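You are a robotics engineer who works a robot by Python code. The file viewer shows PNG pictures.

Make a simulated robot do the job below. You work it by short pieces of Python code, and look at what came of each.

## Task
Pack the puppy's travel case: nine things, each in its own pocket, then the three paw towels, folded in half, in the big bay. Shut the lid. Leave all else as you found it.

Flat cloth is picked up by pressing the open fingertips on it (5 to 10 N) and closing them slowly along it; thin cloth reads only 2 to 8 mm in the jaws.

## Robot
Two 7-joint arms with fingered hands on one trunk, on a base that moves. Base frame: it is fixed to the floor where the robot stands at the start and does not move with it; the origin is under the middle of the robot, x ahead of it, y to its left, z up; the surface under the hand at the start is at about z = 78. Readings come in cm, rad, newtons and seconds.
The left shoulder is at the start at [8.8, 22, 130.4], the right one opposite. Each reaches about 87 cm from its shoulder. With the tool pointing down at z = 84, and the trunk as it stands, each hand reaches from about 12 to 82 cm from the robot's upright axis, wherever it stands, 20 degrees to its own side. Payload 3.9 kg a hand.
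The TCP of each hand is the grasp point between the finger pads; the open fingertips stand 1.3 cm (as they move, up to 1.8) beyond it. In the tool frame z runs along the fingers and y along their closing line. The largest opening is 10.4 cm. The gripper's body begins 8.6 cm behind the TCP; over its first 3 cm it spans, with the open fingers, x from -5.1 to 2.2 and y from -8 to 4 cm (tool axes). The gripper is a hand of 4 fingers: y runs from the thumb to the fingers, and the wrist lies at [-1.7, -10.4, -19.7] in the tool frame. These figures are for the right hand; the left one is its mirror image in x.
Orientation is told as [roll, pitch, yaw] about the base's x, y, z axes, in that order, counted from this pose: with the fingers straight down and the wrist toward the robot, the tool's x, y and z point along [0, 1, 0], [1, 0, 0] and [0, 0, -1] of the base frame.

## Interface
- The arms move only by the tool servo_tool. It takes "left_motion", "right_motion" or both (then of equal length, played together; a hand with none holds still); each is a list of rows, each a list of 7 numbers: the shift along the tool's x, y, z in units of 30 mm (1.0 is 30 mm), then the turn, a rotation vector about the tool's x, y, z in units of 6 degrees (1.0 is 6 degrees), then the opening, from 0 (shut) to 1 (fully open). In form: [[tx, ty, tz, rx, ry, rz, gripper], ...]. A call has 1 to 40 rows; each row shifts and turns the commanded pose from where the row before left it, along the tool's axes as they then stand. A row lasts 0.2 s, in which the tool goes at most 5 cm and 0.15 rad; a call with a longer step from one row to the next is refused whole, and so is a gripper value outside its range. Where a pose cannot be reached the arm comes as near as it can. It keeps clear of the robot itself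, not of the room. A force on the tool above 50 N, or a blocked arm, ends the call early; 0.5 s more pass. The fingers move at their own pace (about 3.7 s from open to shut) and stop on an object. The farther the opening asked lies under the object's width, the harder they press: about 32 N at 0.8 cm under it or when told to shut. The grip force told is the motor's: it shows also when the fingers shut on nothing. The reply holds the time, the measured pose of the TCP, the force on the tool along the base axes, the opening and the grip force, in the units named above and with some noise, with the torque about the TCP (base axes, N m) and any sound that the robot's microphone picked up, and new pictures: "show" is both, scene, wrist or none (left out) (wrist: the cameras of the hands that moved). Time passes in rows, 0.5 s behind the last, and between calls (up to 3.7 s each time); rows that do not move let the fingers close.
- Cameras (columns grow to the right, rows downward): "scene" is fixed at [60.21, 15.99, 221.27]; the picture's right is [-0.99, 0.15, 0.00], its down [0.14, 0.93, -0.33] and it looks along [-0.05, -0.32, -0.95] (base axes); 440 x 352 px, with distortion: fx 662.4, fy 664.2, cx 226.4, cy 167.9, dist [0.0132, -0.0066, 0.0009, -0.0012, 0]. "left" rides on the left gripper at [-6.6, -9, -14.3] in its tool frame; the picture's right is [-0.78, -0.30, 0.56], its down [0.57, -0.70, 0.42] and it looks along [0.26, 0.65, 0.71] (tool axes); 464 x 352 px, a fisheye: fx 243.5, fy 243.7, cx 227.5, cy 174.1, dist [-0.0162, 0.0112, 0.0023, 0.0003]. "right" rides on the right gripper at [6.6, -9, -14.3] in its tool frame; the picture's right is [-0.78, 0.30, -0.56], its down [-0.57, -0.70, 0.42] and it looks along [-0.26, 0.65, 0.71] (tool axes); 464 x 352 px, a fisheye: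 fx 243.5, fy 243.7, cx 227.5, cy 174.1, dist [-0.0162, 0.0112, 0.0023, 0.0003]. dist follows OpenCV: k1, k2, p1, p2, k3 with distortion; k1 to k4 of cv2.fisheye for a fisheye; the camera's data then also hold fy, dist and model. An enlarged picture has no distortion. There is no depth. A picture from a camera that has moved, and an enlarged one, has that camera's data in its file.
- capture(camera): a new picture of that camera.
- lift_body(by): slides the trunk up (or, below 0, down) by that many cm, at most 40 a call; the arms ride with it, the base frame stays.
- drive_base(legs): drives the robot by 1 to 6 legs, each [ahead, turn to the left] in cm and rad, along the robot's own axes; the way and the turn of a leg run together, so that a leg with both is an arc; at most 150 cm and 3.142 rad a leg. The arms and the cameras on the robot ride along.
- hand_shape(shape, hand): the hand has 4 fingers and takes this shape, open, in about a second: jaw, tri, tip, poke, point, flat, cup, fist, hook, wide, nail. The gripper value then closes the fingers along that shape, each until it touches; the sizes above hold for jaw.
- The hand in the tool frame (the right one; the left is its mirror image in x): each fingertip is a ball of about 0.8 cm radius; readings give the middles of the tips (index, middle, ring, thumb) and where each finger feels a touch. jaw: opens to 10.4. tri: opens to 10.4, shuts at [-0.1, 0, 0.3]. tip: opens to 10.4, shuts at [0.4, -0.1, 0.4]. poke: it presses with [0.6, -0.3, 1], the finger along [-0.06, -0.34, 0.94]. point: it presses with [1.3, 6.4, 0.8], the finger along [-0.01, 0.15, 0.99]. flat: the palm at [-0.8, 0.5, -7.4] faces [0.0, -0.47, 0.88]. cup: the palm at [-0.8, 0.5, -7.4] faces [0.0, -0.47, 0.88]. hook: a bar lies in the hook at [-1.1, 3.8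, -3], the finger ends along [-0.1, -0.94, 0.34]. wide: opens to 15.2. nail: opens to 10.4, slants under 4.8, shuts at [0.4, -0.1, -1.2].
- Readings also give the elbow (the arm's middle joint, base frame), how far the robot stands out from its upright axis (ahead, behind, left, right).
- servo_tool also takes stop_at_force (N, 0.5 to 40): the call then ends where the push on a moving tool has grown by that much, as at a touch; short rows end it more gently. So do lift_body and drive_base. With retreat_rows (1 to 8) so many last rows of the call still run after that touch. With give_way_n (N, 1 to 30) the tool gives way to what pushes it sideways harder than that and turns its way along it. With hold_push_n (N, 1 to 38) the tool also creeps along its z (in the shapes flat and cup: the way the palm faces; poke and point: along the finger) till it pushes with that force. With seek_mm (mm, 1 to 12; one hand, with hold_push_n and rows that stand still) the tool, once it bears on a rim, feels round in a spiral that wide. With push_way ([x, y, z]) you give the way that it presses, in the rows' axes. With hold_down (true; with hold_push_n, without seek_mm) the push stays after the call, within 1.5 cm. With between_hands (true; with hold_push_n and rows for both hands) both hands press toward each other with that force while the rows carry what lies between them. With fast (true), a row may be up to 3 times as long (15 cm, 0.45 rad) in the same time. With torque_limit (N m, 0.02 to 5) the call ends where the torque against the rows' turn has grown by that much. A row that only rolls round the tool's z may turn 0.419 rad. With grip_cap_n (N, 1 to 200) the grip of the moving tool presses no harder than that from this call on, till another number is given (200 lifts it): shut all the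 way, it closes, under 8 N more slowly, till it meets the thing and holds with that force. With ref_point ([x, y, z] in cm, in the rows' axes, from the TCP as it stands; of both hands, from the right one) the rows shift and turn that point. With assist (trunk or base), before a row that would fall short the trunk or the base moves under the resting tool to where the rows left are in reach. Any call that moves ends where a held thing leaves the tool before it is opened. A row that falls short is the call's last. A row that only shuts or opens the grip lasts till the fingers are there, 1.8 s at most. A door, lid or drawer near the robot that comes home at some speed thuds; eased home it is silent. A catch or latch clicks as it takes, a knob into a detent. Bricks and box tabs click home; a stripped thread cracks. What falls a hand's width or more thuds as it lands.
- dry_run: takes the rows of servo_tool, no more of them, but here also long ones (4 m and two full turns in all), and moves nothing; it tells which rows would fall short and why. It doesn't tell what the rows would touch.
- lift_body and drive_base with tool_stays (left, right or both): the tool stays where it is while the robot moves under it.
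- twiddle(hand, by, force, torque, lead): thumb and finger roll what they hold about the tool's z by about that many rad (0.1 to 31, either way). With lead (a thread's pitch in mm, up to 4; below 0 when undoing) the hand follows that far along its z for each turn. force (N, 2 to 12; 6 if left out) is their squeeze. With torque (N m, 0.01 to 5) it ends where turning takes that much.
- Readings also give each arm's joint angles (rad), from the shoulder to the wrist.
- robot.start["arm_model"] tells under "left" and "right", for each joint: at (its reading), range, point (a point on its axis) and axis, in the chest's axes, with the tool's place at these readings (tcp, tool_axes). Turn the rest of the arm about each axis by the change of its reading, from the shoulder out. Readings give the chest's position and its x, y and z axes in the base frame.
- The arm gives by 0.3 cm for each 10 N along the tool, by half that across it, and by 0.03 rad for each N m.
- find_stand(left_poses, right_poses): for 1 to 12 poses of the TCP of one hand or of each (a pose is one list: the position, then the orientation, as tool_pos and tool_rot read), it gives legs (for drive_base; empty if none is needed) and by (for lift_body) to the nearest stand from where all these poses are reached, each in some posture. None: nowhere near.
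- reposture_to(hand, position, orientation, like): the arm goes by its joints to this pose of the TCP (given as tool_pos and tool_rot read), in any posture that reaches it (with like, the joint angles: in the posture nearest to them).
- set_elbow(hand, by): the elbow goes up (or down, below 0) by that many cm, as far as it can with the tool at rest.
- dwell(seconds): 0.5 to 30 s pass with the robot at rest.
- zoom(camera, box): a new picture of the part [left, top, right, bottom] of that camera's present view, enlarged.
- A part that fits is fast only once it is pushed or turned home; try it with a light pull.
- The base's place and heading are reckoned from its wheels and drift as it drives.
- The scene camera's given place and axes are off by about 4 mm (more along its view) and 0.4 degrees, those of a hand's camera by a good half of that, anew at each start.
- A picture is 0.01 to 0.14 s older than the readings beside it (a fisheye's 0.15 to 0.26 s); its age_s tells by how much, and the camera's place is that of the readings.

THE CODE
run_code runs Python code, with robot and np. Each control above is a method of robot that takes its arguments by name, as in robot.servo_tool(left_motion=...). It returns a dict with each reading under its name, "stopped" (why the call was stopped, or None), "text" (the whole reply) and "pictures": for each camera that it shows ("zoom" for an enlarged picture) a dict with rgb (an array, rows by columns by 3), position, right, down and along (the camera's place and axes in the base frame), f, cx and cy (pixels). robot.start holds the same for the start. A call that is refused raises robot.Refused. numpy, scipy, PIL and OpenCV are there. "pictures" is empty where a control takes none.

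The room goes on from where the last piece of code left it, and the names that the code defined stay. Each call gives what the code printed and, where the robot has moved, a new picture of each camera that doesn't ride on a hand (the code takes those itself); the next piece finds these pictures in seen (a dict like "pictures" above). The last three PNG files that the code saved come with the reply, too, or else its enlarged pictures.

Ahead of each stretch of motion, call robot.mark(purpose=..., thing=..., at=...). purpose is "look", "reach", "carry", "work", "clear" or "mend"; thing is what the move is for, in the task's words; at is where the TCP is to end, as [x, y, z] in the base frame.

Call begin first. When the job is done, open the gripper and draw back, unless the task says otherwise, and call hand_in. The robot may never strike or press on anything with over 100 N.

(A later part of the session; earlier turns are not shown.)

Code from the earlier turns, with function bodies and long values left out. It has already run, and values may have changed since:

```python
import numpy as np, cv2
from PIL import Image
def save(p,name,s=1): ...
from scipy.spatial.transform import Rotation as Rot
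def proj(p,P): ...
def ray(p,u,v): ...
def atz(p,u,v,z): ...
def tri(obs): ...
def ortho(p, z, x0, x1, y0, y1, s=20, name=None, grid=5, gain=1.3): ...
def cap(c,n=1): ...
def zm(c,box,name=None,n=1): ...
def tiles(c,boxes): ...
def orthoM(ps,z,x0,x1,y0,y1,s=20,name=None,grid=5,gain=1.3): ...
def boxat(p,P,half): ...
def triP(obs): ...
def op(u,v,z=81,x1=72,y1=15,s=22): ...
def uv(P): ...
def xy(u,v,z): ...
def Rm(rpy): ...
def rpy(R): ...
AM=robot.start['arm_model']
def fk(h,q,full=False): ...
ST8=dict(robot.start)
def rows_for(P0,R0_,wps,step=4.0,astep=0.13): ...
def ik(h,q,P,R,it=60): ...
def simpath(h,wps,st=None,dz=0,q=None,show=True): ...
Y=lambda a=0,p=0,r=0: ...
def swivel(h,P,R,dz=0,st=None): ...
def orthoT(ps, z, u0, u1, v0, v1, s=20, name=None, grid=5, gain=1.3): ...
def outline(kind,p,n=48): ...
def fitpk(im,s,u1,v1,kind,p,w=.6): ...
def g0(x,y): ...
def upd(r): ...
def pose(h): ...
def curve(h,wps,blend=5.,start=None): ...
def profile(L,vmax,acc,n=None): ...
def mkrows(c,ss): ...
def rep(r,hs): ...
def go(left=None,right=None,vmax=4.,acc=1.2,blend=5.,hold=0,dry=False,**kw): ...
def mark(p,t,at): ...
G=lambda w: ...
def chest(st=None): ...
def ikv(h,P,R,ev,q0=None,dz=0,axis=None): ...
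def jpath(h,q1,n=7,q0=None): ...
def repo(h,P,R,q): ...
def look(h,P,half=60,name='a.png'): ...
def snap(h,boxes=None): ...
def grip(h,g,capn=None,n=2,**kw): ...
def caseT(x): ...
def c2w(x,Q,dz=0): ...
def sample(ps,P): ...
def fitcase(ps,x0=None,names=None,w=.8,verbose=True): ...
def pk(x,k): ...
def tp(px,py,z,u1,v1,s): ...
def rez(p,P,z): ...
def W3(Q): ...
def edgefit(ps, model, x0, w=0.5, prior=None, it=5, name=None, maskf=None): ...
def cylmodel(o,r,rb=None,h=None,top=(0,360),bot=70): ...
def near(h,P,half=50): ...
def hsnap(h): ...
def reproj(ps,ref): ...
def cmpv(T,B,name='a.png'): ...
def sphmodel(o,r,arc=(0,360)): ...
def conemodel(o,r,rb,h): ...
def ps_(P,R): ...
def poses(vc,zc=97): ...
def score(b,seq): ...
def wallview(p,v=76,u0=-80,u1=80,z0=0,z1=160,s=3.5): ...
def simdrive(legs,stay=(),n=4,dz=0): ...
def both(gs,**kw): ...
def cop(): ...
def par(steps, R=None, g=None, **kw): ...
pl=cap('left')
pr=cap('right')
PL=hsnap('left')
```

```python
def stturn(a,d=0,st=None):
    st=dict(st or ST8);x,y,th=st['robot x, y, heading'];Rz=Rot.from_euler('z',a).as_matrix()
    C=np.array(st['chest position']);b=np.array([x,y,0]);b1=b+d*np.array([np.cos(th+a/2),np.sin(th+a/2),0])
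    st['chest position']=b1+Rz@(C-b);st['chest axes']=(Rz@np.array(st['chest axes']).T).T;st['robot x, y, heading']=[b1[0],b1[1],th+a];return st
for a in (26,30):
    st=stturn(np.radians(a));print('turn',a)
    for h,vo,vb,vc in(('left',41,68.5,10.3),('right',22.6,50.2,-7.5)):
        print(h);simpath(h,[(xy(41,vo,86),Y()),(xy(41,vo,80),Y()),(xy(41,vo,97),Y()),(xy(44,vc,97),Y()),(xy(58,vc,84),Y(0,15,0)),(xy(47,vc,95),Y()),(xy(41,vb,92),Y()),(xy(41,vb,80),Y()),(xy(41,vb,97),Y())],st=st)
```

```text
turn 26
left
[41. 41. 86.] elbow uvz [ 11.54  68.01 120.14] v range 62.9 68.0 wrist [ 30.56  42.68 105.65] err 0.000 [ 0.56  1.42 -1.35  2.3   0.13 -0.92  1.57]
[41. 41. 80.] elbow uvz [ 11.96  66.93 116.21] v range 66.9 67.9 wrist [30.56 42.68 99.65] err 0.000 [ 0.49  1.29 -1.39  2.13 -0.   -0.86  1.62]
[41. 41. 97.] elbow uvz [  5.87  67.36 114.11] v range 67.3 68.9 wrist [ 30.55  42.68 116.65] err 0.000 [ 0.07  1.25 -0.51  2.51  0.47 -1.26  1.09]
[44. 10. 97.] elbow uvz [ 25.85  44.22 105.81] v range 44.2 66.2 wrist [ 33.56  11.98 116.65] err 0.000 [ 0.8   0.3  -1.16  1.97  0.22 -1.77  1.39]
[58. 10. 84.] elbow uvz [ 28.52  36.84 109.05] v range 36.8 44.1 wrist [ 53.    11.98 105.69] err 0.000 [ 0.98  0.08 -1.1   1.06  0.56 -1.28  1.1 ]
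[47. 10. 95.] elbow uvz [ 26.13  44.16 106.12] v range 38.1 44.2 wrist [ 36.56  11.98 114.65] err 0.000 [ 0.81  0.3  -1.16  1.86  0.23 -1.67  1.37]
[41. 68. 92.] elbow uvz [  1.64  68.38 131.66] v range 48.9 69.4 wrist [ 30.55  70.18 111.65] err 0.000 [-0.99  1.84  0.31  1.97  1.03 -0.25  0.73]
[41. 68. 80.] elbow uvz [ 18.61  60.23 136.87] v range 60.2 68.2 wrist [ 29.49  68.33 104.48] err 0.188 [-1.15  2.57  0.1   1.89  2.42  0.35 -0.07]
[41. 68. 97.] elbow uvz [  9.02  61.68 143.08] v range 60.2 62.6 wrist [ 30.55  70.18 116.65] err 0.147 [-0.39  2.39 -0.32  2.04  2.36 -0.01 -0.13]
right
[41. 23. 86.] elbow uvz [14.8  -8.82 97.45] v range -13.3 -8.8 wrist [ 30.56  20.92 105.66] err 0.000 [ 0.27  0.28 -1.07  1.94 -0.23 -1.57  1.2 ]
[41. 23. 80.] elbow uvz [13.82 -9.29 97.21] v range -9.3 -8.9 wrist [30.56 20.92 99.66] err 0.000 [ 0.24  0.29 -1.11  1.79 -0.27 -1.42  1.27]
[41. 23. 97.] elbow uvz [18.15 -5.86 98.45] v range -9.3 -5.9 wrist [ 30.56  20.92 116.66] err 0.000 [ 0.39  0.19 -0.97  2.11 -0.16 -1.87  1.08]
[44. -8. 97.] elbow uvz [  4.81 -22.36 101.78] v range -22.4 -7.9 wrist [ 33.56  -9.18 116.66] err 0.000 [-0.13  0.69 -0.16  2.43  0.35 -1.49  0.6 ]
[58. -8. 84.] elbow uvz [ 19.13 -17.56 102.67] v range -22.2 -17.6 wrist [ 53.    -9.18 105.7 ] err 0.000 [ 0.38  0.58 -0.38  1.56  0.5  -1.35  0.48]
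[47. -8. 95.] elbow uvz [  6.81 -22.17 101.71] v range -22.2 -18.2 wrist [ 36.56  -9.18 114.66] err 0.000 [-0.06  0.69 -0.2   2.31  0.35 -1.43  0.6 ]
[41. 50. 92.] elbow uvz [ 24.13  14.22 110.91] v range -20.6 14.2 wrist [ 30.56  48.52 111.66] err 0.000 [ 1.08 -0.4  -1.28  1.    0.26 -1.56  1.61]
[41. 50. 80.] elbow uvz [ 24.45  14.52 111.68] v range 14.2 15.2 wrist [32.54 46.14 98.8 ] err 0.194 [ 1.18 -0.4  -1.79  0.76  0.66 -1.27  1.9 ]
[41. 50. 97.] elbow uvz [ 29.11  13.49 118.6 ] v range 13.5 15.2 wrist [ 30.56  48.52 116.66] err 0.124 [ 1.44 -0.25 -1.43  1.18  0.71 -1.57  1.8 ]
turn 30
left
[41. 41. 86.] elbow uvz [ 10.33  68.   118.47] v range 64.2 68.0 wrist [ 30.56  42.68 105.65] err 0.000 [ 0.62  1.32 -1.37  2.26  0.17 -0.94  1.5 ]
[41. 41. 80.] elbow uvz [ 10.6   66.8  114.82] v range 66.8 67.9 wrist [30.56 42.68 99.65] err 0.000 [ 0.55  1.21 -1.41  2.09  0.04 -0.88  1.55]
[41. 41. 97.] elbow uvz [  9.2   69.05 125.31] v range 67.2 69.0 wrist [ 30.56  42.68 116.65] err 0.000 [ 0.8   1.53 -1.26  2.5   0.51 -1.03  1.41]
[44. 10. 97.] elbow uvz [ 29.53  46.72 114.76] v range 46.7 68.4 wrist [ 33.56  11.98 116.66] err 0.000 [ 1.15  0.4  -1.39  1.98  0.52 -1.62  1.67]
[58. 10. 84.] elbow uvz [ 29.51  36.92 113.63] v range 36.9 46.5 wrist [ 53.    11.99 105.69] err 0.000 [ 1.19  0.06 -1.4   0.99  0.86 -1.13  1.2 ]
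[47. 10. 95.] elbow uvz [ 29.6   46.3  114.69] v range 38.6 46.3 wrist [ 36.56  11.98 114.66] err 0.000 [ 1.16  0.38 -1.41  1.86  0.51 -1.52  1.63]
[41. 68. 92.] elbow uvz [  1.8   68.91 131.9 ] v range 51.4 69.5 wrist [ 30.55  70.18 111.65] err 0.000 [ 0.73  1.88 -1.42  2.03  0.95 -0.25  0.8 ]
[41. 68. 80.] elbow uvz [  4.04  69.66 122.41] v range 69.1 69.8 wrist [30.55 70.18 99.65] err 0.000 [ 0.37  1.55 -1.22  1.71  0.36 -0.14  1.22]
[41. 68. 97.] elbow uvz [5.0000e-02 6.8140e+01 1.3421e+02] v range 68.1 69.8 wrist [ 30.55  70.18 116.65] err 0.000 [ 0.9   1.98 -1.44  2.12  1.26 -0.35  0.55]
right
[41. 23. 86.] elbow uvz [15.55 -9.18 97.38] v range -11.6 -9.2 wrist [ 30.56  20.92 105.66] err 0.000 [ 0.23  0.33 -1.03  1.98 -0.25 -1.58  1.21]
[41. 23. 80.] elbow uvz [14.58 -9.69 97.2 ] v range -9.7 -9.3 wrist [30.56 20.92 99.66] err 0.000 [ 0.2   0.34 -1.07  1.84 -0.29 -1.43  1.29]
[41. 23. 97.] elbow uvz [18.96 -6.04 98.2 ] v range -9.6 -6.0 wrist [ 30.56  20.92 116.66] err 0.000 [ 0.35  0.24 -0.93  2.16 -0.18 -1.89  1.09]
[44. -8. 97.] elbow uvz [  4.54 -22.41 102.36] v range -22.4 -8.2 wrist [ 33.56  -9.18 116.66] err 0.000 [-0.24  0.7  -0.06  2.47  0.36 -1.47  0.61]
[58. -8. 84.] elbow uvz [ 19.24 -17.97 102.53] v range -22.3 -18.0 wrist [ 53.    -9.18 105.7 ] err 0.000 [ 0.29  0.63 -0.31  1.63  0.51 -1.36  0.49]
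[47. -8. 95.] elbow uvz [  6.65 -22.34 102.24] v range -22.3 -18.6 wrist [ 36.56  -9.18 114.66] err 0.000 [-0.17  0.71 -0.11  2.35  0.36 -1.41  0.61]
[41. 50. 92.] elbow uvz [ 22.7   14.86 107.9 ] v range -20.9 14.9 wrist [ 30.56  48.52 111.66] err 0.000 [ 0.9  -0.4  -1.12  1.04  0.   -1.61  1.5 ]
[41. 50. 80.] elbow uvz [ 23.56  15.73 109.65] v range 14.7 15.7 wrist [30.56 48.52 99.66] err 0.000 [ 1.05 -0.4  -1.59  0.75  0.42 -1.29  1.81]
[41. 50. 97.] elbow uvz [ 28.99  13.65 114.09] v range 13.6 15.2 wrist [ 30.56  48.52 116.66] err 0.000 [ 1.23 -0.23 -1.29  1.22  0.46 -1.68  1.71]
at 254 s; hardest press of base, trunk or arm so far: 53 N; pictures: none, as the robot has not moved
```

```python
org=[(41,31.7,80),(41,31.7,96)];bay=[(44,1.4,96),(58,1.4,84)];blue=[(41,59.3,80),(41,59.3,96)]
for dz in(-5.9,-2,2,6):
    print(dz,[(hd,[round(float(score((-3.1,17.85,np.radians(hd),dz),s)),1) for s in(org,bay,blue)]) for hd in(0,5,10,15)])
print(AM['left']['range'],AM['right']['range'])
real=dict(ST8)
for a in(28,):
    st=stturn(np.radians(a));ST8.update(st)
    for ev in(50,54,58):
        q,e=ikv('left',xy(41,41,90),Y(),ev);print('ev',ev,np.round(q,2),e);jpath('left',q,4)
        simpath('left',[(xy(41,41,80),Y()),(xy(41,41,96),Y()),(xy(44,10.3,96),Y()),(xy(58,10.3,84),Y(0,15,0)),(xy(47,10.3,95),Y()),(xy(41,68.5,92),Y(0,0,6)),(xy(41,68.5,80),Y(0,0,6)),(xy(41,68.5,96),Y(0,0,6))],q=q)
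    ST8.update(real)
```

```text
-5.9 [(0, [0.1, 3.3, 0.0]), (5, [1.9, 1.7, 1.5]), (10, [3.7, 0.3, 3.0]), (15, [3.9, -0.8, 4.5])]
-2 [(0, [1.6, 4.7, -1.6]), (5, [3.3, 3.2, -0.2]), (10, [5.1, 1.9, 1.3]), (15, [5.3, 0.8, 2.8])]
2 [(0, [3.6, 5.4, -3.5]), (5, [5.2, 3.6, -2.1]), (10, [6.9, 1.9, -0.7]), (15, [7.1, 0.2, 0.8])]
6 [(0, [6.0, 3.3, -5.5]), (5, [7.5, 1.6, -4.2]), (10, [9.1, -0.1, -2.8]), (15, [9.2, -1.7, -1.4])]
[[-1.15192, 2.96706], [-0.40143, 2.56563], [-2.56563, 2.56563], [0.03491, 2.51327], [-2.86234, 2.86234], [-2.00713, 2.00713], [-3.00197, 3.00197]] [[-1.15192, 2.96706], [-0.40143, 2.56563], [-2.56563, 2.56563], [0.03491, 2.51327], [-2.86234, 2.86234], [-2.00713, 2.00713], [-3.00197, 3.00197]]
ev 50 [ 1.76  1.34 -2.55  2.33  0.06 -0.75  2.12] 0.005533907986725443
tcp [45.1  34.81 94.91] elbow [ 19.73  62.84 115.78] wrist [ 35.07  31.42 114.57]
tcp [45.58 33.31 93.05] elbow [ 21.77  63.16 122.43] wrist [ 33.25  32.   111.61]
tcp [44.26 36.02 91.1 ] elbow [ 21.37  63.49 128.97] wrist [ 32.04  36.42 109.78]
tcp [41. 41. 90.] elbow [ 18.79  63.92 134.56] wrist [ 30.56  42.68 109.65]
[41. 41. 80.] elbow uvz [ 23.16  62.22 127.34] v range 62.2 63.8 wrist [30.56 42.68 99.65] err 0.000 [ 1.44  1.13 -2.43  2.07 -0.14 -0.77  2.33]
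[41. 41. 96.] elbow uvz [ 14.51  65.19 136.97] v range 62.5 65.2 wrist [ 30.56  42.68 115.65] err 0.000 [ 1.94  1.49 -2.57  2.47  0.28 -0.76  1.89]
[44. 10. 96.] elbow uvz [ 31.88  40.7  135.9 ] v range 40.7 63.7 wrist [ 33.56  11.98 115.66] err 0.000 [ 1.92  0.44 -1.98  2.05  0.92 -1.1   2.21]
[58. 10. 84.] elbow uvz [ 32.7   34.85 123.29] v range 34.8 40.6 wrist [ 53.    11.99 105.69] err 0.000 [ 1.58  0.11 -1.99  1.11  1.41 -0.81  1.44]
[47. 10. 95.] elbow uvz [ 32.    39.93 135.54] v range 35.7 39.9 wrist [ 36.56  11.98 114.66] err 0.000 [ 1.92  0.41 -2.02  1.95  0.93 -1.02  2.18]
[41. 68. 92.] elbow uvz [  2.87  68.31 133.14] v range 44.0 68.3 wrist [ 30.56  68.12 111.72] err 0.000 [ 1.77  1.92 -2.57  2.02  0.48 -0.25  1.15]
[41. 68. 80.] elbow uvz [  7.89  69.22 125.65] v range 68.3 69.2 wrist [30.56 68.12 99.72] err 0.000 [ 0.74  1.62 -1.7   1.61 -0.6  -0.11  2.25]
[41. 68. 96.] elbow uvz [ -0.33  68.09 132.53] v range 68.1 69.2 wrist [ 30.55  68.12 115.72] err 0.000 [ 1.86  2.04 -2.48  2.13  0.87 -0.42  0.73]
ev 54 [ 1.76  1.34 -2.55  2.33  0.06 -0.75  2.12] 0.003943842821670757
tcp [45.1  34.81 94.91] elbow [ 19.73  62.84 115.78] wrist [ 35.07  31.42 114.57]
tcp [45.58 33.31 93.06] elbow [ 21.77  63.16 122.43] wrist [ 33.25  32.   111.61]
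tcp [44.26 36.02 91.1 ] elbow [ 21.37  63.5  128.97] wrist [ 32.04  36.43 109.78]
tcp [41. 41. 90.] elbow [ 18.79  63.92 134.56] wrist [ 30.56  42.68 109.65]
[41. 41. 80.] elbow uvz [ 23.16  62.22 127.34] v range 62.2 63.8 wrist [30.56 42.68 99.65] err 0.000 [ 1.44  1.13 -2.43  2.07 -0.14 -0.77  2.33]
[41. 41. 96.] elbow uvz [ 14.51  65.19 136.97] v range 62.5 65.2 wrist [ 30.56  42.68 115.65] err 0.000 [ 1.94  1.49 -2.57  2.47  0.28 -0.76  1.89]
[44. 10. 96.] elbow uvz [ 31.88  40.7  135.9 ] v range 40.7 63.7 wrist [ 33.56  11.98 115.66] err 0.000 [ 1.92  0.44 -1.98  2.05  0.92 -1.1   2.21]
[58. 10. 84.] elbow uvz [ 32.7   34.85 123.29] v range 34.8 40.6 wrist [ 53.    11.99 105.69] err 0.000 [ 1.58  0.11 -1.99  1.11  1.41 -0.81  1.44]
[47. 10. 95.] elbow uvz [ 32.    39.93 135.54] v range 35.7 39.9 wrist [ 36.56  11.98 114.66] err 0.000 [ 1.92  0.41 -2.02  1.95  0.93 -1.02  2.18]
[41. 68. 92.] elbow uvz [  2.87  68.31 133.14] v range 44.0 68.3 wrist [ 30.56  68.12 111.72] err 0.000 [ 1.77  1.92 -2.57  2.02  0.48 -0.25  1.15]
[41. 68. 80.] elbow uvz [  7.89  69.22 125.65] v range 68.3 69.2 wrist [30.56 68.12 99.72] err 0.000 [ 0.74  1.62 -1.7   1.61 -0.6  -0.11  2.25]
[41. 68. 96.] elbow uvz [ -0.33  68.09 132.53] v range 68.1 69.2 wrist [ 30.55  68.12 115.72] err 0.000 [ 1.86  2.04 -2.48  2.13  0.87 -0.42  0.73]
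ev 58 [ 1.76  1.34 -2.55  2.33  0.06 -0.75  2.12] 0.0023542998982400863
tcp [45.1  34.81 94.91] elbow [ 19.73  62.84 115.78] wrist [ 35.07  31.42 114.57]
tcp [45.58 33.31 93.06] elbow [ 21.77  63.16 122.43] wrist [ 33.25  32.   111.61]
tcp [44.26 36.02 91.1 ] elbow [ 21.37  63.5  128.97] wrist [ 32.04  36.43 109.78]
tcp [41. 41. 90.] elbow [ 18.79  63.92 134.56] wrist [ 30.56  42.68 109.65]
[41. 41. 80.] elbow uvz [ 23.16  62.22 127.34] v range 62.2 63.8 wrist [30.56 42.68 99.65] err 0.000 [ 1.44  1.13 -2.43  2.07 -0.14 -0.77  2.33]
[41. 41. 96.] elbow uvz [ 14.51  65.19 136.97] v range 62.5 65.2 wrist [ 30.56  42.68 115.65] err 0.000 [ 1.94  1.49 -2.57  2.47  0.28 -0.76  1.89]
[44. 10. 96.] elbow uvz [ 31.88  40.7  135.9 ] v range 40.7 63.7 wrist [ 33.56  11.98 115.66] err 0.000 [ 1.92  0.44 -1.98  2.05  0.92 -1.1   2.21]
[58. 10. 84.] elbow uvz [ 32.7   34.85 123.29] v range 34.8 40.6 wrist [ 53.    11.99 105.69] err 0.000 [ 1.58  0.11 -1.99  1.11  1.41 -0.81  1.44]
[47. 10. 95.] elbow uvz [ 32.    39.93 135.54] v range 35.7 39.9 wrist [ 36.56  11.98 114.66] err 0.000 [ 1.92  0.41 -2.02  1.95  0.93 -1.02  2.18]
[41. 68. 92.] elbow uvz [  2.87  68.31 133.14] v range 44.0 68.3 wrist [ 30.56  68.12 111.72] err 0.000 [ 1.77  1.92 -2.57  2.02  0.48 -0.25  1.15]
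[41. 68. 80.] elbow uvz [  7.89  69.22 125.65] v range 68.3 69.2 wrist [30.56 68.12 99.72] err 0.000 [ 0.74  1.62 -1.7   1.61 -0.6  -0.11  2.25]
[41. 68. 96.] elbow uvz [ -0.33  68.09 132.53] v range 68.1 69.2 wrist [ 30.55  68.12 115.72] err 0.000 [ 1.86  2.04 -2.48  2.13  0.87 -0.42  0.73]
at 254 s; hardest press of base, trunk or arm so far: 53 N; pictures: none, as the robot has not moved
```

```python
for a in(28,):
    st=stturn(np.radians(a));ST8.update(st)
    try:
      for ev in(52,57):
        q,e=ikv('left',xy(41,41,90),Y(),ev,q0=[0,.5,-.5,2.3,0,-1.7,1.1]);print('ev',ev,np.round(q,2),e);jpath('left',q,5)
        simpath('left',[(xy(41,41,80),Y()),(xy(41,41,95),Y()),(xy(44,10.3,95),Y()),(xy(58,10.3,84),Y(0,15,0)),(xy(47,10.3,95),Y()),(xy(41,68.5,92),Y(0,0,6)),(xy(41,68.5,80),Y(0,0,6)),(xy(41,68.5,96),Y(0,0,6))],q=q)
    finally: ST8.update(real)
```

```text
ev 52 [-0.16  0.45 -0.38  2.31  0.08 -1.37  0.47] 4.3648809780615007e-11
tcp [45.1  34.81 94.91] elbow [ 19.73  62.84 115.78] wrist [ 35.07  31.42 114.57]
tcp [43.69 30.55 94.19] elbow [ 16.9   61.08 109.4 ] wrist [ 34.08  31.05 114.33]
tcp [43.25 29.95 93.98] elbow [ 12.19  58.73 103.93] wrist [ 33.54  32.96 113.85]
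tcp [43.   33.53 92.87] elbow [ 6.06 55.72 99.98] wrist [ 32.74  37.03 112.38]
tcp [41. 41. 90.] elbow [-0.87 52.   97.96] wrist [ 30.56  42.68 109.65]
[41. 41. 80.] elbow uvz [-3.19 50.78 97.81] v range 50.8 51.9 wrist [30.55 42.68 99.65] err 0.000 [-0.23  0.42 -0.45  2.06 -0.01 -1.08  0.49]
[41. 41. 95.] elbow uvz [ 1.56 52.39 97.97] v range 51.0 52.4 wrist [ 30.55  42.68 114.65] err 0.000 [-0.08  0.46 -0.34  2.4   0.14 -1.54  0.48]
[44. 10. 95.] elbow uvz [15.04 36.39 98.52] v range 36.4 51.5 wrist [ 33.55  11.98 114.65] err 0.000 [ 0.4  -0.06 -0.95  1.81 -0.26 -1.71  0.94]
[58. 10. 84.] elbow uvz [ 24.13  31.47 106.49] v range 31.5 36.2 wrist [ 53.    11.99 105.69] err 0.000 [ 0.83 -0.2  -0.68  0.89  0.14 -1.31  0.84]
[47. 10. 95.] elbow uvz [16.59 35.83 99.38] v range 32.3 35.8 wrist [ 36.55  11.98 114.65] err 0.000 [ 0.46 -0.08 -0.89  1.73 -0.22 -1.66  0.92]
[41. 68. 92.] elbow uvz [ -2.57  60.   103.43] v range 39.2 60.0 wrist [ 30.55  68.12 111.72] err 0.000 [-0.22  0.73  0.24  2.03  0.71 -1.21 -0.03]
[41. 68. 80.] elbow uvz [ -2.68  57.04 101.06] v range 57.0 59.7 wrist [30.55 68.12 99.72] err 0.000 [-0.22  0.61  0.1   1.79  0.59 -0.94 -0.12]
[41. 68. 96.] elbow uvz [ -1.93  61.09 104.35] v range 57.4 61.1 wrist [ 30.55  68.12 115.72] err 0.000 [-0.2   0.77  0.3   2.09  0.76 -1.3   0.  ]
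ev 57 [-0.12  0.65 -0.45  2.32  0.15 -1.33  0.65] 5.0731775608292365e-14
tcp [45.1  34.81 94.91] elbow [ 19.73  62.84 115.78] wrist [ 35.07  31.42 114.57]
tcp [43.7  32.07 93.74] elbow [ 16.63  62.02 110.48] wrist [ 34.21  32.01 113.94]
tcp [43.   32.01 93.02] elbow [ 12.13  60.83 105.94] wrist [ 33.53  34.18 113.11]
tcp [42.48 35.   91.93] elbow [  6.5   59.17 102.56] wrist [ 32.53  37.84 111.7 ]
tcp [41. 41. 90.] elbow [1.0000e-01 5.7000e+01 1.0063e+02] wrist [ 30.56  42.68 109.65]
[41. 41. 80.] elbow uvz [-1.85 55.28 99.76] v range 55.3 56.9 wrist [30.55 42.68 99.65] err 0.000 [-0.18  0.6  -0.54  2.07  0.02 -1.05  0.67]
[41. 41. 95.] elbow uvz [  2.14  57.57 100.94] v range 55.6 57.6 wrist [ 30.55  42.68 114.65] err 0.000 [-0.05  0.67 -0.39  2.42  0.24 -1.47  0.65]
[44. 10. 95.] elbow uvz [18.02 39.21 99.77] v range 39.2 56.6 wrist [ 33.55  11.98 114.65] err 0.000 [ 0.51  0.05 -1.02  1.85 -0.12 -1.73  1.07]
[58. 10. 84.] elbow uvz [ 25.22  33.08 107.  ] v range 33.1 39.0 wrist [ 53.    11.99 105.69] err 0.000 [ 0.87 -0.13 -0.82  0.92  0.28 -1.31  0.91]
[47. 10. 95.] elbow uvz [ 19.39  38.72 100.66] v range 34.1 38.7 wrist [ 36.55  11.98 114.65] err 0.000 [ 0.56  0.03 -0.97  1.76 -0.08 -1.68  1.05]
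[41. 68. 92.] elbow uvz [ -4.2   64.03 108.58] v range 42.6 64.0 wrist [ 30.55  68.12 111.72] err 0.000 [-0.3   0.96  0.16  2.04  0.8  -1.05  0.13]
[41. 68. 80.] elbow uvz [ -3.45  61.18 104.8 ] v range 61.2 63.8 wrist [30.55 68.12 99.72] err 0.000 [-0.26  0.82 -0.04  1.8   0.64 -0.82  0.07]
[41. 68. 96.] elbow uvz [ -3.97  64.92 109.89] v range 61.6 64.9 wrist [ 30.55  68.12 115.72] err 0.000 [-0.3   1.01  0.24  2.09  0.87 -1.13  0.15]
at 254 s; hardest press of base, trunk or arm so far: 53 N; pictures: none, as the robot has not moved
```

```python
mark('reach','orange paw towel',xy(41,41,86))
r=upd(robot.set_elbow(hand='left',by=-16.5));rep(r,['left'])
simdrive([[0,np.radians(28)]])
st=stturn(np.radians(28))
for h,vo,vc in(('left',41,10.3),('right',22.6,-7.5)):
    simpath(h,[(xy(41,vo,90),Y()),(xy(41,vo,80),Y()),(xy(41,vo,95),Y()),(xy(44,vc,95),Y()),(xy(58,vc,84),Y(0,15,0))],st=st)
```

```text
left uvz [47.55 10.37 94.84] rpy [-0.1  0.1  0.3] F [-0.1, -0.1, -0.2] w 2.61 gf 0.0 elbow [ 27.1   42.06 100.21] q [ 0.29  0.51 -0.72  2.18 -0.03 -1.82  1.25]
  stopped: None | chest z 124.48 | clock: 255.5 ; hardest press of base, trunk or arm so far: 53 N ; stops so far: 2
[-2.8 17.8] hd -9 l tcp [48. 23. 95.] el [ 21.  49. 100.] q4 2.18 e 0.00 r tcp [52.  6. 95.] el [ 16. -18. 103.] q4 1.94 e 0.00
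[-2.8 17.8] hd 5 l tcp [45. 35. 95.] el [ 12.  53. 100.] q4 2.18 e 0.00 r tcp [54. 19. 95.] el [ 24. -13. 103.] q4 1.94 e 0.00
[41. 41. 90.] elbow uvz [  1.84  61.84 104.69] v range 54.2 61.8 wrist [ 30.56  42.68 109.65] err 0.000 [-0.05  0.88 -0.55  2.34  0.22 -1.26  0.85]
[41. 41. 80.] elbow uvz [  0.32  59.62 102.61] v range 59.6 61.7 wrist [30.56 42.68 99.65] err 0.000 [-0.1   0.78 -0.66  2.08  0.04 -1.01  0.87]
[41. 41. 95.] elbow uvz [  3.35  62.62 105.58] v range 60.0 62.6 wrist [ 30.56  42.68 114.65] err 0.000 [ 0.01  0.91 -0.47  2.44  0.33 -1.38  0.85]
[44. 10. 95.] elbow uvz [ 21.07  41.78 101.8 ] v range 41.8 61.5 wrist [ 33.56  11.98 114.65] err 0.000 [ 0.63  0.15 -1.09  1.88  0.02 -1.74  1.21]
[58. 10. 84.] elbow uvz [ 26.42  34.6  107.9 ] v range 34.6 41.6 wrist [ 53.    11.98 105.69] err 0.000 [ 0.93 -0.06 -0.95  0.96  0.41 -1.29  0.99]
[41. 23. 90.] elbow uvz [16.78 -8.64 97.91] v range -12.4 -8.6 wrist [ 30.56  20.92 109.66] err 0.000 [ 0.3   0.3  -1.03  2.04 -0.2  -1.69  1.18]
[41. 23. 80.] elbow uvz [14.8  -9.84 97.45] v range -9.8 -8.8 wrist [30.56 20.92 99.66] err 0.000 [ 0.24  0.33 -1.11  1.82 -0.26 -1.43  1.31]
[41. 23. 95.] elbow uvz [18.39 -7.17 98.36] v range -9.8 -7.2 wrist [ 30.56  20.92 114.66] err 0.000 [ 0.36  0.26 -0.98  2.12 -0.16 -1.82  1.13]
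[44. -8. 95.] elbow uvz [  4.03 -24.68 104.2 ] v range -24.7 -9.4 wrist [ 33.56  -9.18 114.66] err 0.000 [-0.22  0.81 -0.16  2.43  0.36 -1.37  0.69]
[58. -8. 84.] elbow uvz [ 19.51 -19.35 103.86] v range -24.5 -19.4 wrist [ 53.    -9.18 105.69] err 0.000 [ 0.35  0.68 -0.42  1.61  0.57 -1.32  0.54]
at 255 s; hardest press of base, trunk or arm so far: 53 N; pictures: scene
```

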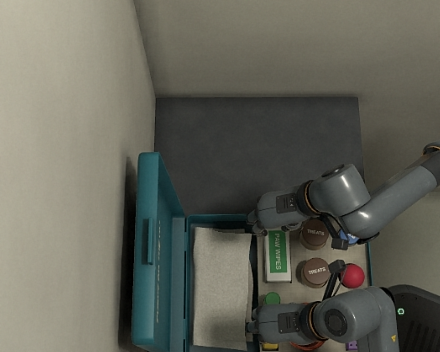

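```python
r=upd(robot.drive_base(legs=[[0,float(np.radians(28))]]));rep(r,['left','right']);print(ST8['robot x, y, heading'])
if not r['stopped']:
    go(left=[(xy(41,41,93),Y(),G(7))],right=[(xy(41,22.6,93),Y(),G(7))],dry=True)
pl=cap('left');pr=cap('right')
save(pl,'a.png',2);save(pr,'b.png',2)
```

```text
left uvz [45.29 34.58 94.87] rpy [-0.1  0.  27.8] F [-0.3, 0.1, -0.1] w 2.61 gf 0.1 elbow [ 12.53  53.27 100.2 ] q [ 0.29  0.52 -0.72  2.18 -0.03 -1.82  1.25]
right uvz [53.32 18.68 94.72] rpy [-0.1  0.  27.3] F [0.0, 0.1, 0.0] w 2.67 gf 0.0 elbow [ 23.51 -12.83 102.99] q [ 0.52  0.48 -0.73  1.94  0.39 -1.38  0.6 ]
  stopped: None | chest z 124.48 | clock: 257.4 ; hardest press of base, trunk or arm so far: 53 N ; stops so far: 2
[-0.57, 18.23, -0.072]
7 every row is in reach
at 257 s; hardest press of base, trunk or arm so far: 53 N; pictures: scene, a.png, b.png
```

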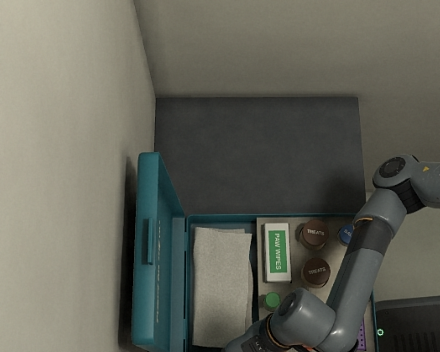

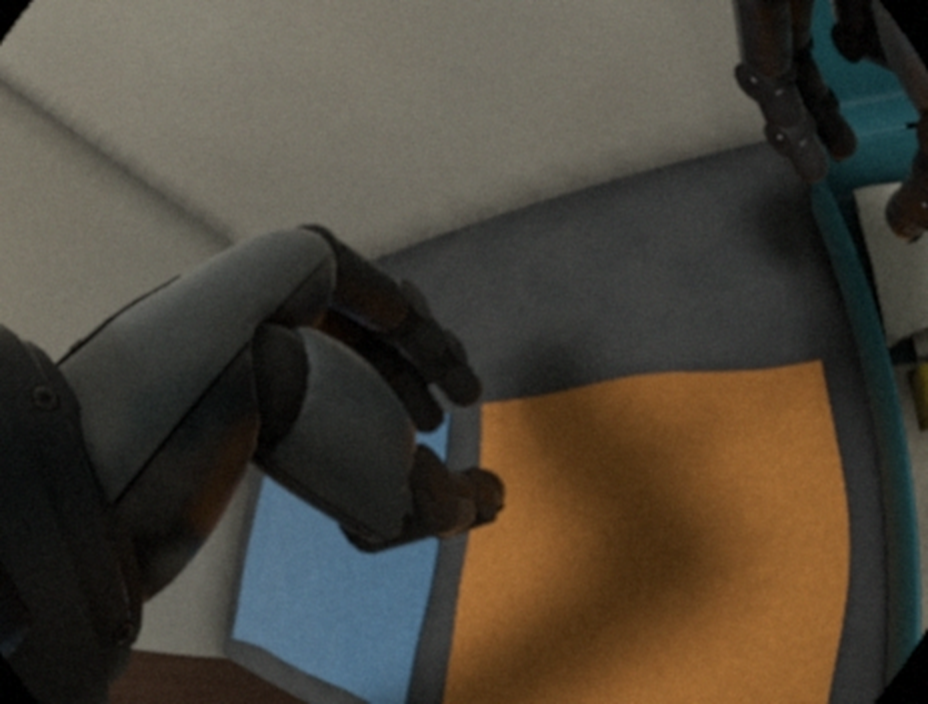

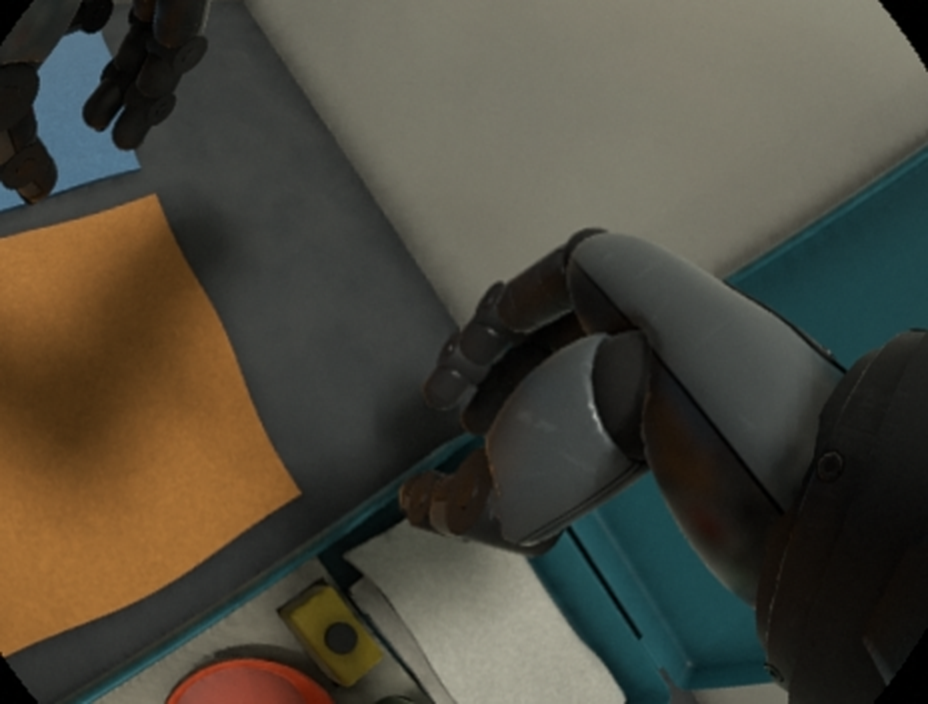

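```python
def full(h):
    p=cap(h);return [p]+tiles(h,[[x,y,x+130,y+130] for x in (0,111,222,334) for y in (0,111,222)])
FL1=full('left');FR1=full('right')
orthoT(FL1,79.0,22,76,8,80,13,'a.png')
orthoT(FR1,79.0,22,76,-18,54,13,'b.png')
```

```text
at 257 s; hardest press of base, trunk or arm so far: 53 N; pictures: a.png, b.png
```

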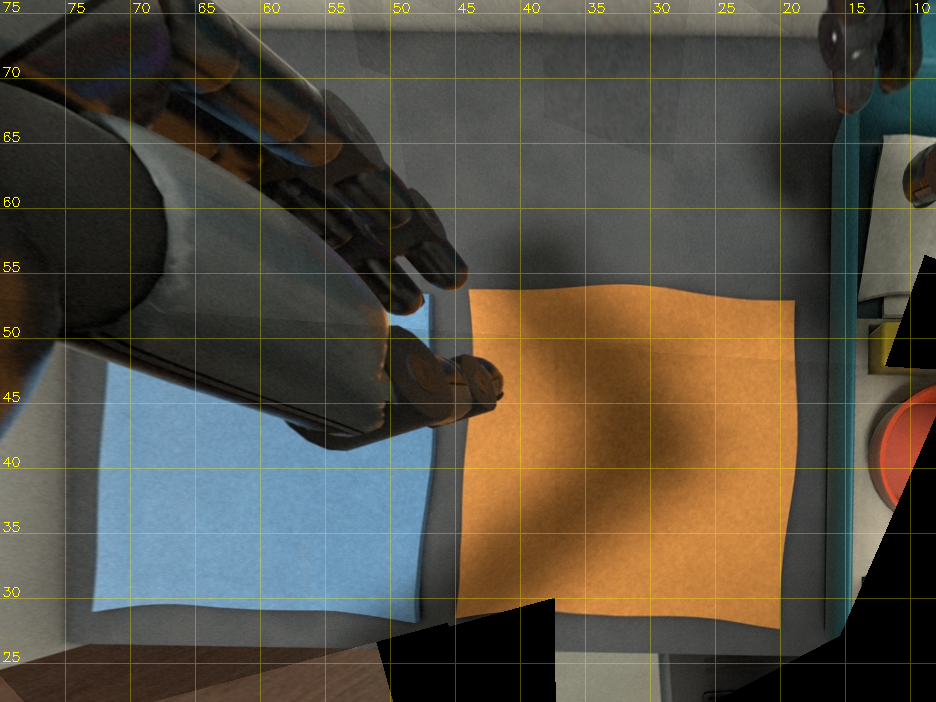

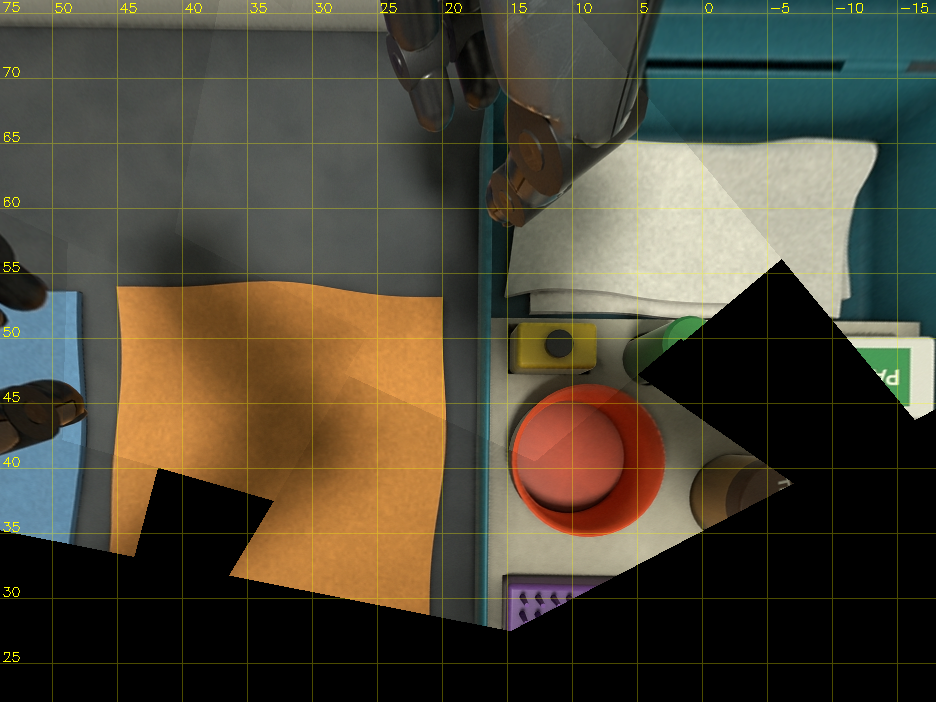

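```python
mark('reach','orange paw towel',xy(41.25,41.1,80))
r=go(left=[(xy(41.8,40.6,90.5),Y(0),G(7)),(xy(41.25,41.1,83),Y(-2),G(7))],right=[(xy(42,23.4,91.5),Y(0),G(7)),(xy(40.85,23.4,83),Y(-2),G(7))],vmax=3.5,acc=.9,blend=4)
FL2=hsnap('left');FR2=hsnap('right')
orthoT(FL2,79.0,24,58,12,50,22,'a.png')
orthoT(FR2,79.0,24,58,12,50,22,'b.png')
print(ST8['left_fingertips'],ST8['right_fingertips'])
```

```text
left uvz [41.2  41.12 82.98] rpy [ 0.1  0.3 -2. ] F [-0.6, 0.0, 0.2] w 6.93 gf 0.0 elbow [  0.85  60.77 103.6 ] q [-0.09  0.83 -0.62  2.17  0.12 -1.07  0.83]
right uvz [40.81 23.47 83.  ] rpy [ 0.1  0.  -1.7] F [-0.1, 0.2, 0.6] w 7.13 gf 0.0 elbow [15.32 -8.78 97.49] q [ 0.27  0.3  -1.11  1.87 -0.25 -1.52  1.3 ]
  stopped: None | chest z 124.49 | clock: 259.8 ; left joints allow a turn about the tool's z of: [4.189, -0.349] ; right joints allow a turn about the tool's z of: [0.524, -4.712] ; hardest press of base, trunk or arm so far: 53 N ; stops so far: 2
[[-1.12, 4.23, 0.46], [1.12, 4.34, 0.45], [2.98, -0.7, -5.4], [0.02, -4.43, 0.29]] [[1.13, 4.2, 0.41], [-1.15, 4.26, 0.39], [-2.97, -0.71, -5.42], [-0.03, -4.37, 0.27]]
at 260 s; hardest press of base, trunk or arm so far: 53 N; pictures: scene, a.png, b.png
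```

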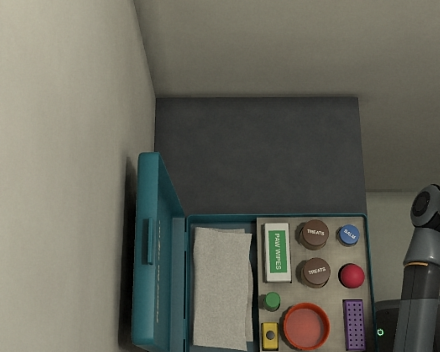

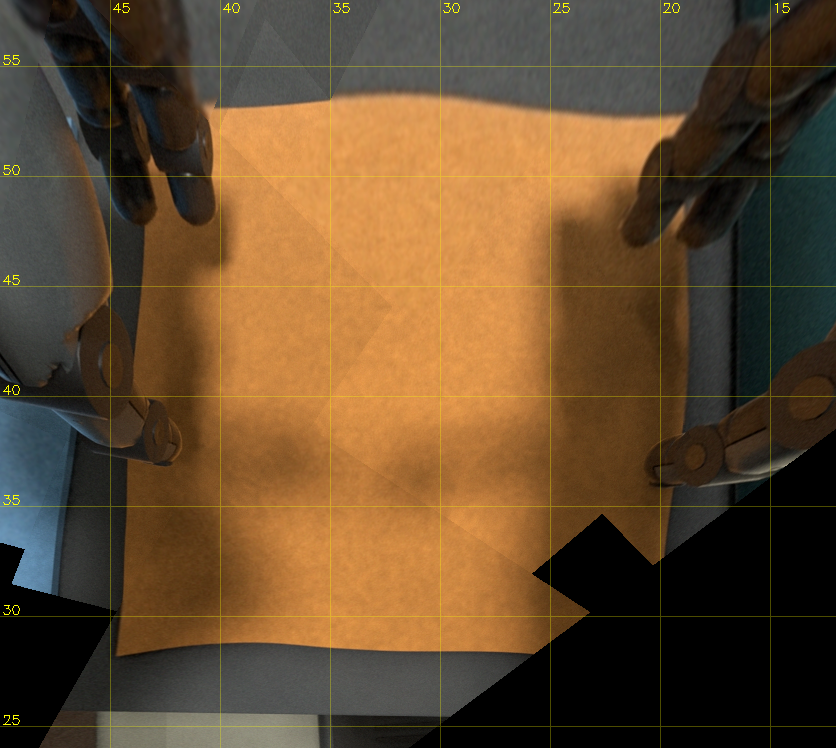

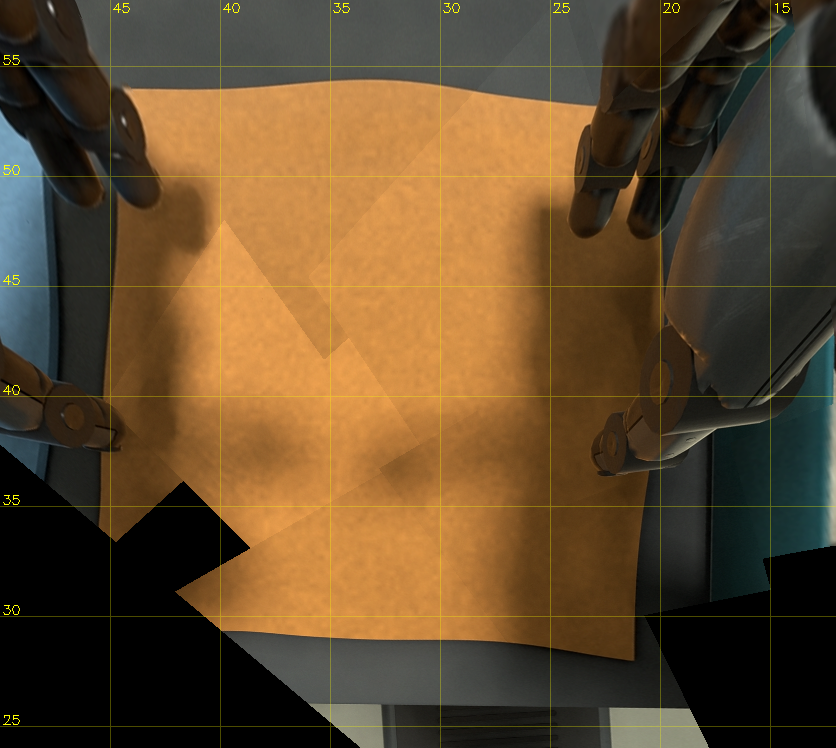

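```python
r=go(left=[(xy(41.0,41.0,80.6),Y(-1.5),G(7))],right=[(xy(40.8,23.5,80.9),Y(-1.5),G(7))],vmax=1.2,acc=.8)
mark('work','orange paw towel',xy(41.0,41.0,79.7))
r=both([G(7)]*8,hold_push_n=6)
a=near('left',pose('left')[0],75)[1];b=near('right',pose('right')[0],75)[1];save(a,'a.png',1.5);save(b,'b.png',1.5)
```

```text
left uvz [41.01 41.01 80.59] rpy [-0.  -0.2 -1.5] F [-0.2, 0.1, 0.2] w 6.93 gf 0.1 elbow [  0.25  59.96 102.89] q [-0.11  0.8  -0.64  2.1   0.06 -1.01  0.84]
right uvz [40.82 23.5  80.9 ] rpy [ 0.2  0.  -1.6] F [-0.2, 0.3, 0.2] w 7.13 gf 0.1 elbow [14.92 -8.86 97.41] q [ 0.26  0.3  -1.12  1.82 -0.27 -1.47  1.32]
  stopped: None | chest z 124.49 | clock: 260.9 ; left joints allow a turn about the tool's z of: [4.189, -0.349] ; right joints allow a turn about the tool's z of: [0.524, -4.712] ; hardest press of base, trunk or arm so far: 53 N ; stops so far: 2
left uvz [41.09 41.   79.56] rpy [ 0.1 -0.4 -1.5] F [-0.7, 1.6, 5.4] w 6.93 gf 0.1 elbow [  0.31  59.57 102.6 ] q [-0.11  0.78 -0.65  2.07  0.04 -0.98  0.85]
right uvz [40.84 23.45 79.87] rpy [ 0.2 -0.4 -1.6] F [-0.3, -1.1, 5.1] w 6.9 gf 0.1 elbow [14.7  -8.78 97.31] q [ 0.25  0.3  -1.13  1.78 -0.28 -1.44  1.34]
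  stopped: None | chest z 124.49 | clock: 262.9 ; left_mean force: [-0.38, 0.65, 2.61] ; right_mean force: [-0.33, -0.52, 2.61] ; left joints allow a turn about the tool's z of: [4.189, -0.349] ; right joints allow a turn about the tool's z of: [0.524, -4.712] ; hardest press of base, trunk or arm so far: 53 N ; stops so far: 2
[[-1.12, 4.23, 0.46], [1.12, 4.34, 0.45], [2.98, -0.7, -5.4], [0.02, -4.43, 0.29]] [[1.1, 4.34, 0.3], [-1.15, 4.26, 0.39], [-2.97, -0.71, -5.42], [-0.03, -4.37, 0.27]]
at 263 s; hardest press of base, trunk or arm so far: 53 N; pictures: scene, a.png, b.png
```

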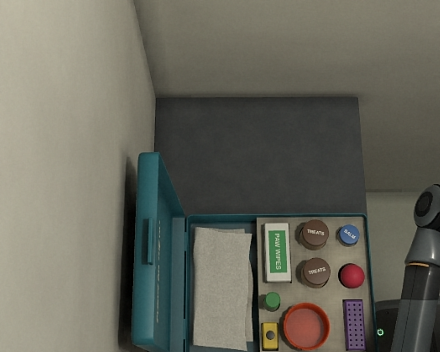

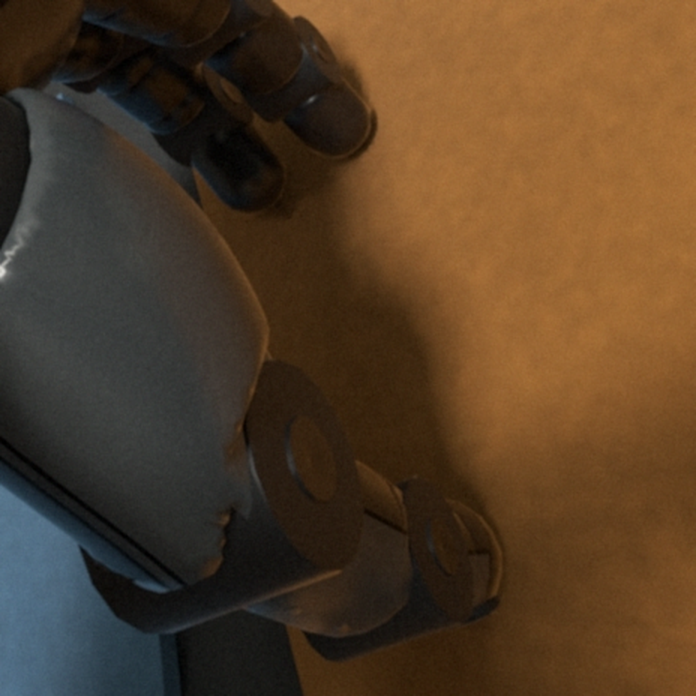

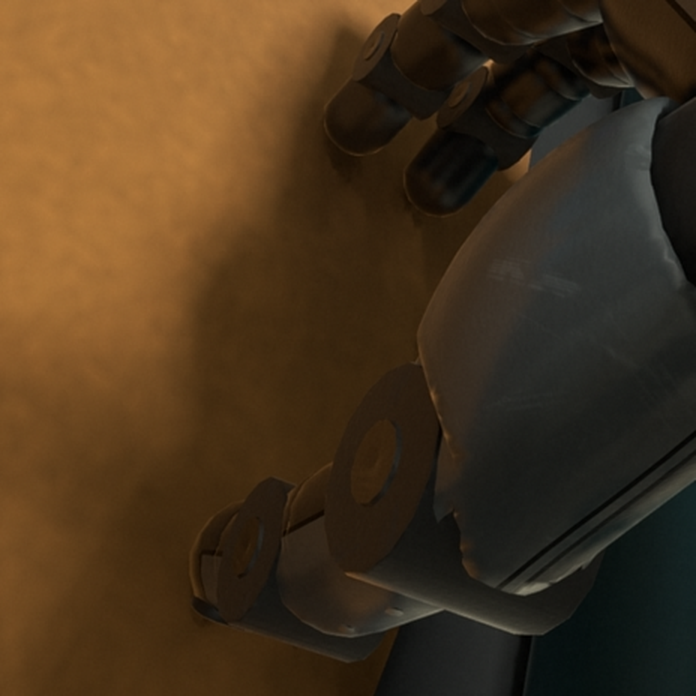

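```python
print(r['text']); cop()
```

```text
clock: 262.9
left_tool_pos: [46.58, 34.64, 79.56]
left_tool_rot: [0.002, -0.007, -0.171]
left_wrist_force: [-0.7, 1.6, 5.4]
left_mean force: [-0.38, 0.65, 2.61]
left_ft_torque: [0.03, -0.07, 0.03]
left_gripper_width: 6.93
left_grasp_force: 0.1
left_shape: tri
left_fingertips: [[-1.12, 4.23, 0.46], [1.12, 4.34, 0.45], [2.98, -0.7, -5.4], [0.02, -4.43, 0.29]]
left_joint angles: [-0.11, 0.78, -0.654, 2.07, 0.04, -0.981, 0.848]
left_elbow: [8.91, 58.9, 102.6]
right_tool_pos: [43.8, 17.31, 79.87]
right_tool_rot: [0.003, -0.007, -0.173]
right_wrist_force: [-0.3, -1.1, 5.1]
right_mean force: [-0.33, -0.52, 2.61]
right_ft_torque: [-0.07, -0.06, -0.01]
right_gripper_width: 6.9
right_grasp_force: 0.1
right_shape: tri
right_fingertips: [[1.1, 4.34, 0.3], [-1.15, 4.26, 0.39], [-2.97, -0.71, -5.42], [-0.03, -4.37, 0.27]]
right_joint angles: [0.251, 0.298, -1.126, 1.785, -0.283, -1.44, 1.337]
right_elbow: [13.28, -10.81, 97.31]
left joints allow a turn about the tool's z of: [4.189, -0.349]
right joints allow a turn about the tool's z of: [0.524, -4.712]
trunk travel left (down, up): [-69.8, 24.2]
robot x, y, heading: [-0.57, 18.23, -0.072]
stands out: [53.0, 24.0, 49.0, 34.0]
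chest position: [-0.6, 18.13, 124.49]
chest axes: [[0.9971, -0.076, 0.0009], [0.076, 0.9971, 0.0002], [-0.001, -0.0001, 1.0]]
hardest press of base, trunk or arm so far: 53 N
stops so far: 2
left torque u,v [ 0.04  -0.065] cop u 1.2 v 0.7 [None, [1.07, 5.71, -2.84], None, None]
right torque u,v [-0.061 -0.069] cop u 1.4 v -1.2 [[0.44, 1.34, 0.4], [-0.85, 1.42, 0.29], None, [-0.16, -1.63, 0.26]]
at 263 s; hardest press of base, trunk or arm so far: 53 N; pictures: none, as the robot has not moved
```

```python
r=both([G(7)]*3+list(np.linspace(G(6.6),0,17))+[0]*4,hold_push_n=7,grip_cap_n=20)
print([l for l in r['text'].split('\n') if 'touch' in l])
a=near('left',pose('left')[0],75)[1];b=near('right',pose('right')[0],75)[1];save(a,'a.png',1.5);save(b,'b.png',1.5)
pl=cap('left');pr=cap('right');Image.fromarray(np.hstack([pl['rgb'],pr['rgb']])).resize((1392,528)).save('c.png')
```

```text
left uvz [41.19 40.85 79.55] rpy [-0.1 -0.7 -1.6] F [0.8, -0.8, 7.7] w 0.9 gf 19.7 elbow [  0.21  59.45 102.51] q [-0.11  0.78 -0.65  2.07  0.04 -0.98  0.85]
right uvz [40.95 23.54 79.83] rpy [ 0.1 -0.6 -1.6] F [3.2, 1.1, 7.2] w 1.1 gf 19.9 elbow [14.69 -8.66 97.3 ] q [ 0.25  0.3  -1.13  1.78 -0.29 -1.44  1.34]
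  stopped: None | chest z 124.49 | clock: 276.6 ; left_mean force: [0.78, -0.55, 6.92] ; right_mean force: [1.32, 0.39, 6.82] ; left joints allow a turn about the tool's z of: [4.189, -0.349] ; right joints allow a turn about the tool's z of: [0.524, -4.712] ; hardest press of base, trunk or arm so far: 53 N ; stops so far: 2
[[-0.85, 1.23, 0.36], [1.15, 1.21, 0.3], [3.04, -0.51, -6.37], [-0.16, -0.76, 0.07]] [[0.74, 1.27, 0.47], [-1.08, 1.29, 0.37], [-2.95, -0.54, -6.5], [0.14, -0.77, 0.07]]
[]
at 277 s; hardest press of base, trunk or arm so far: 53 N; pictures: scene, a.png, b.png, c.png
```

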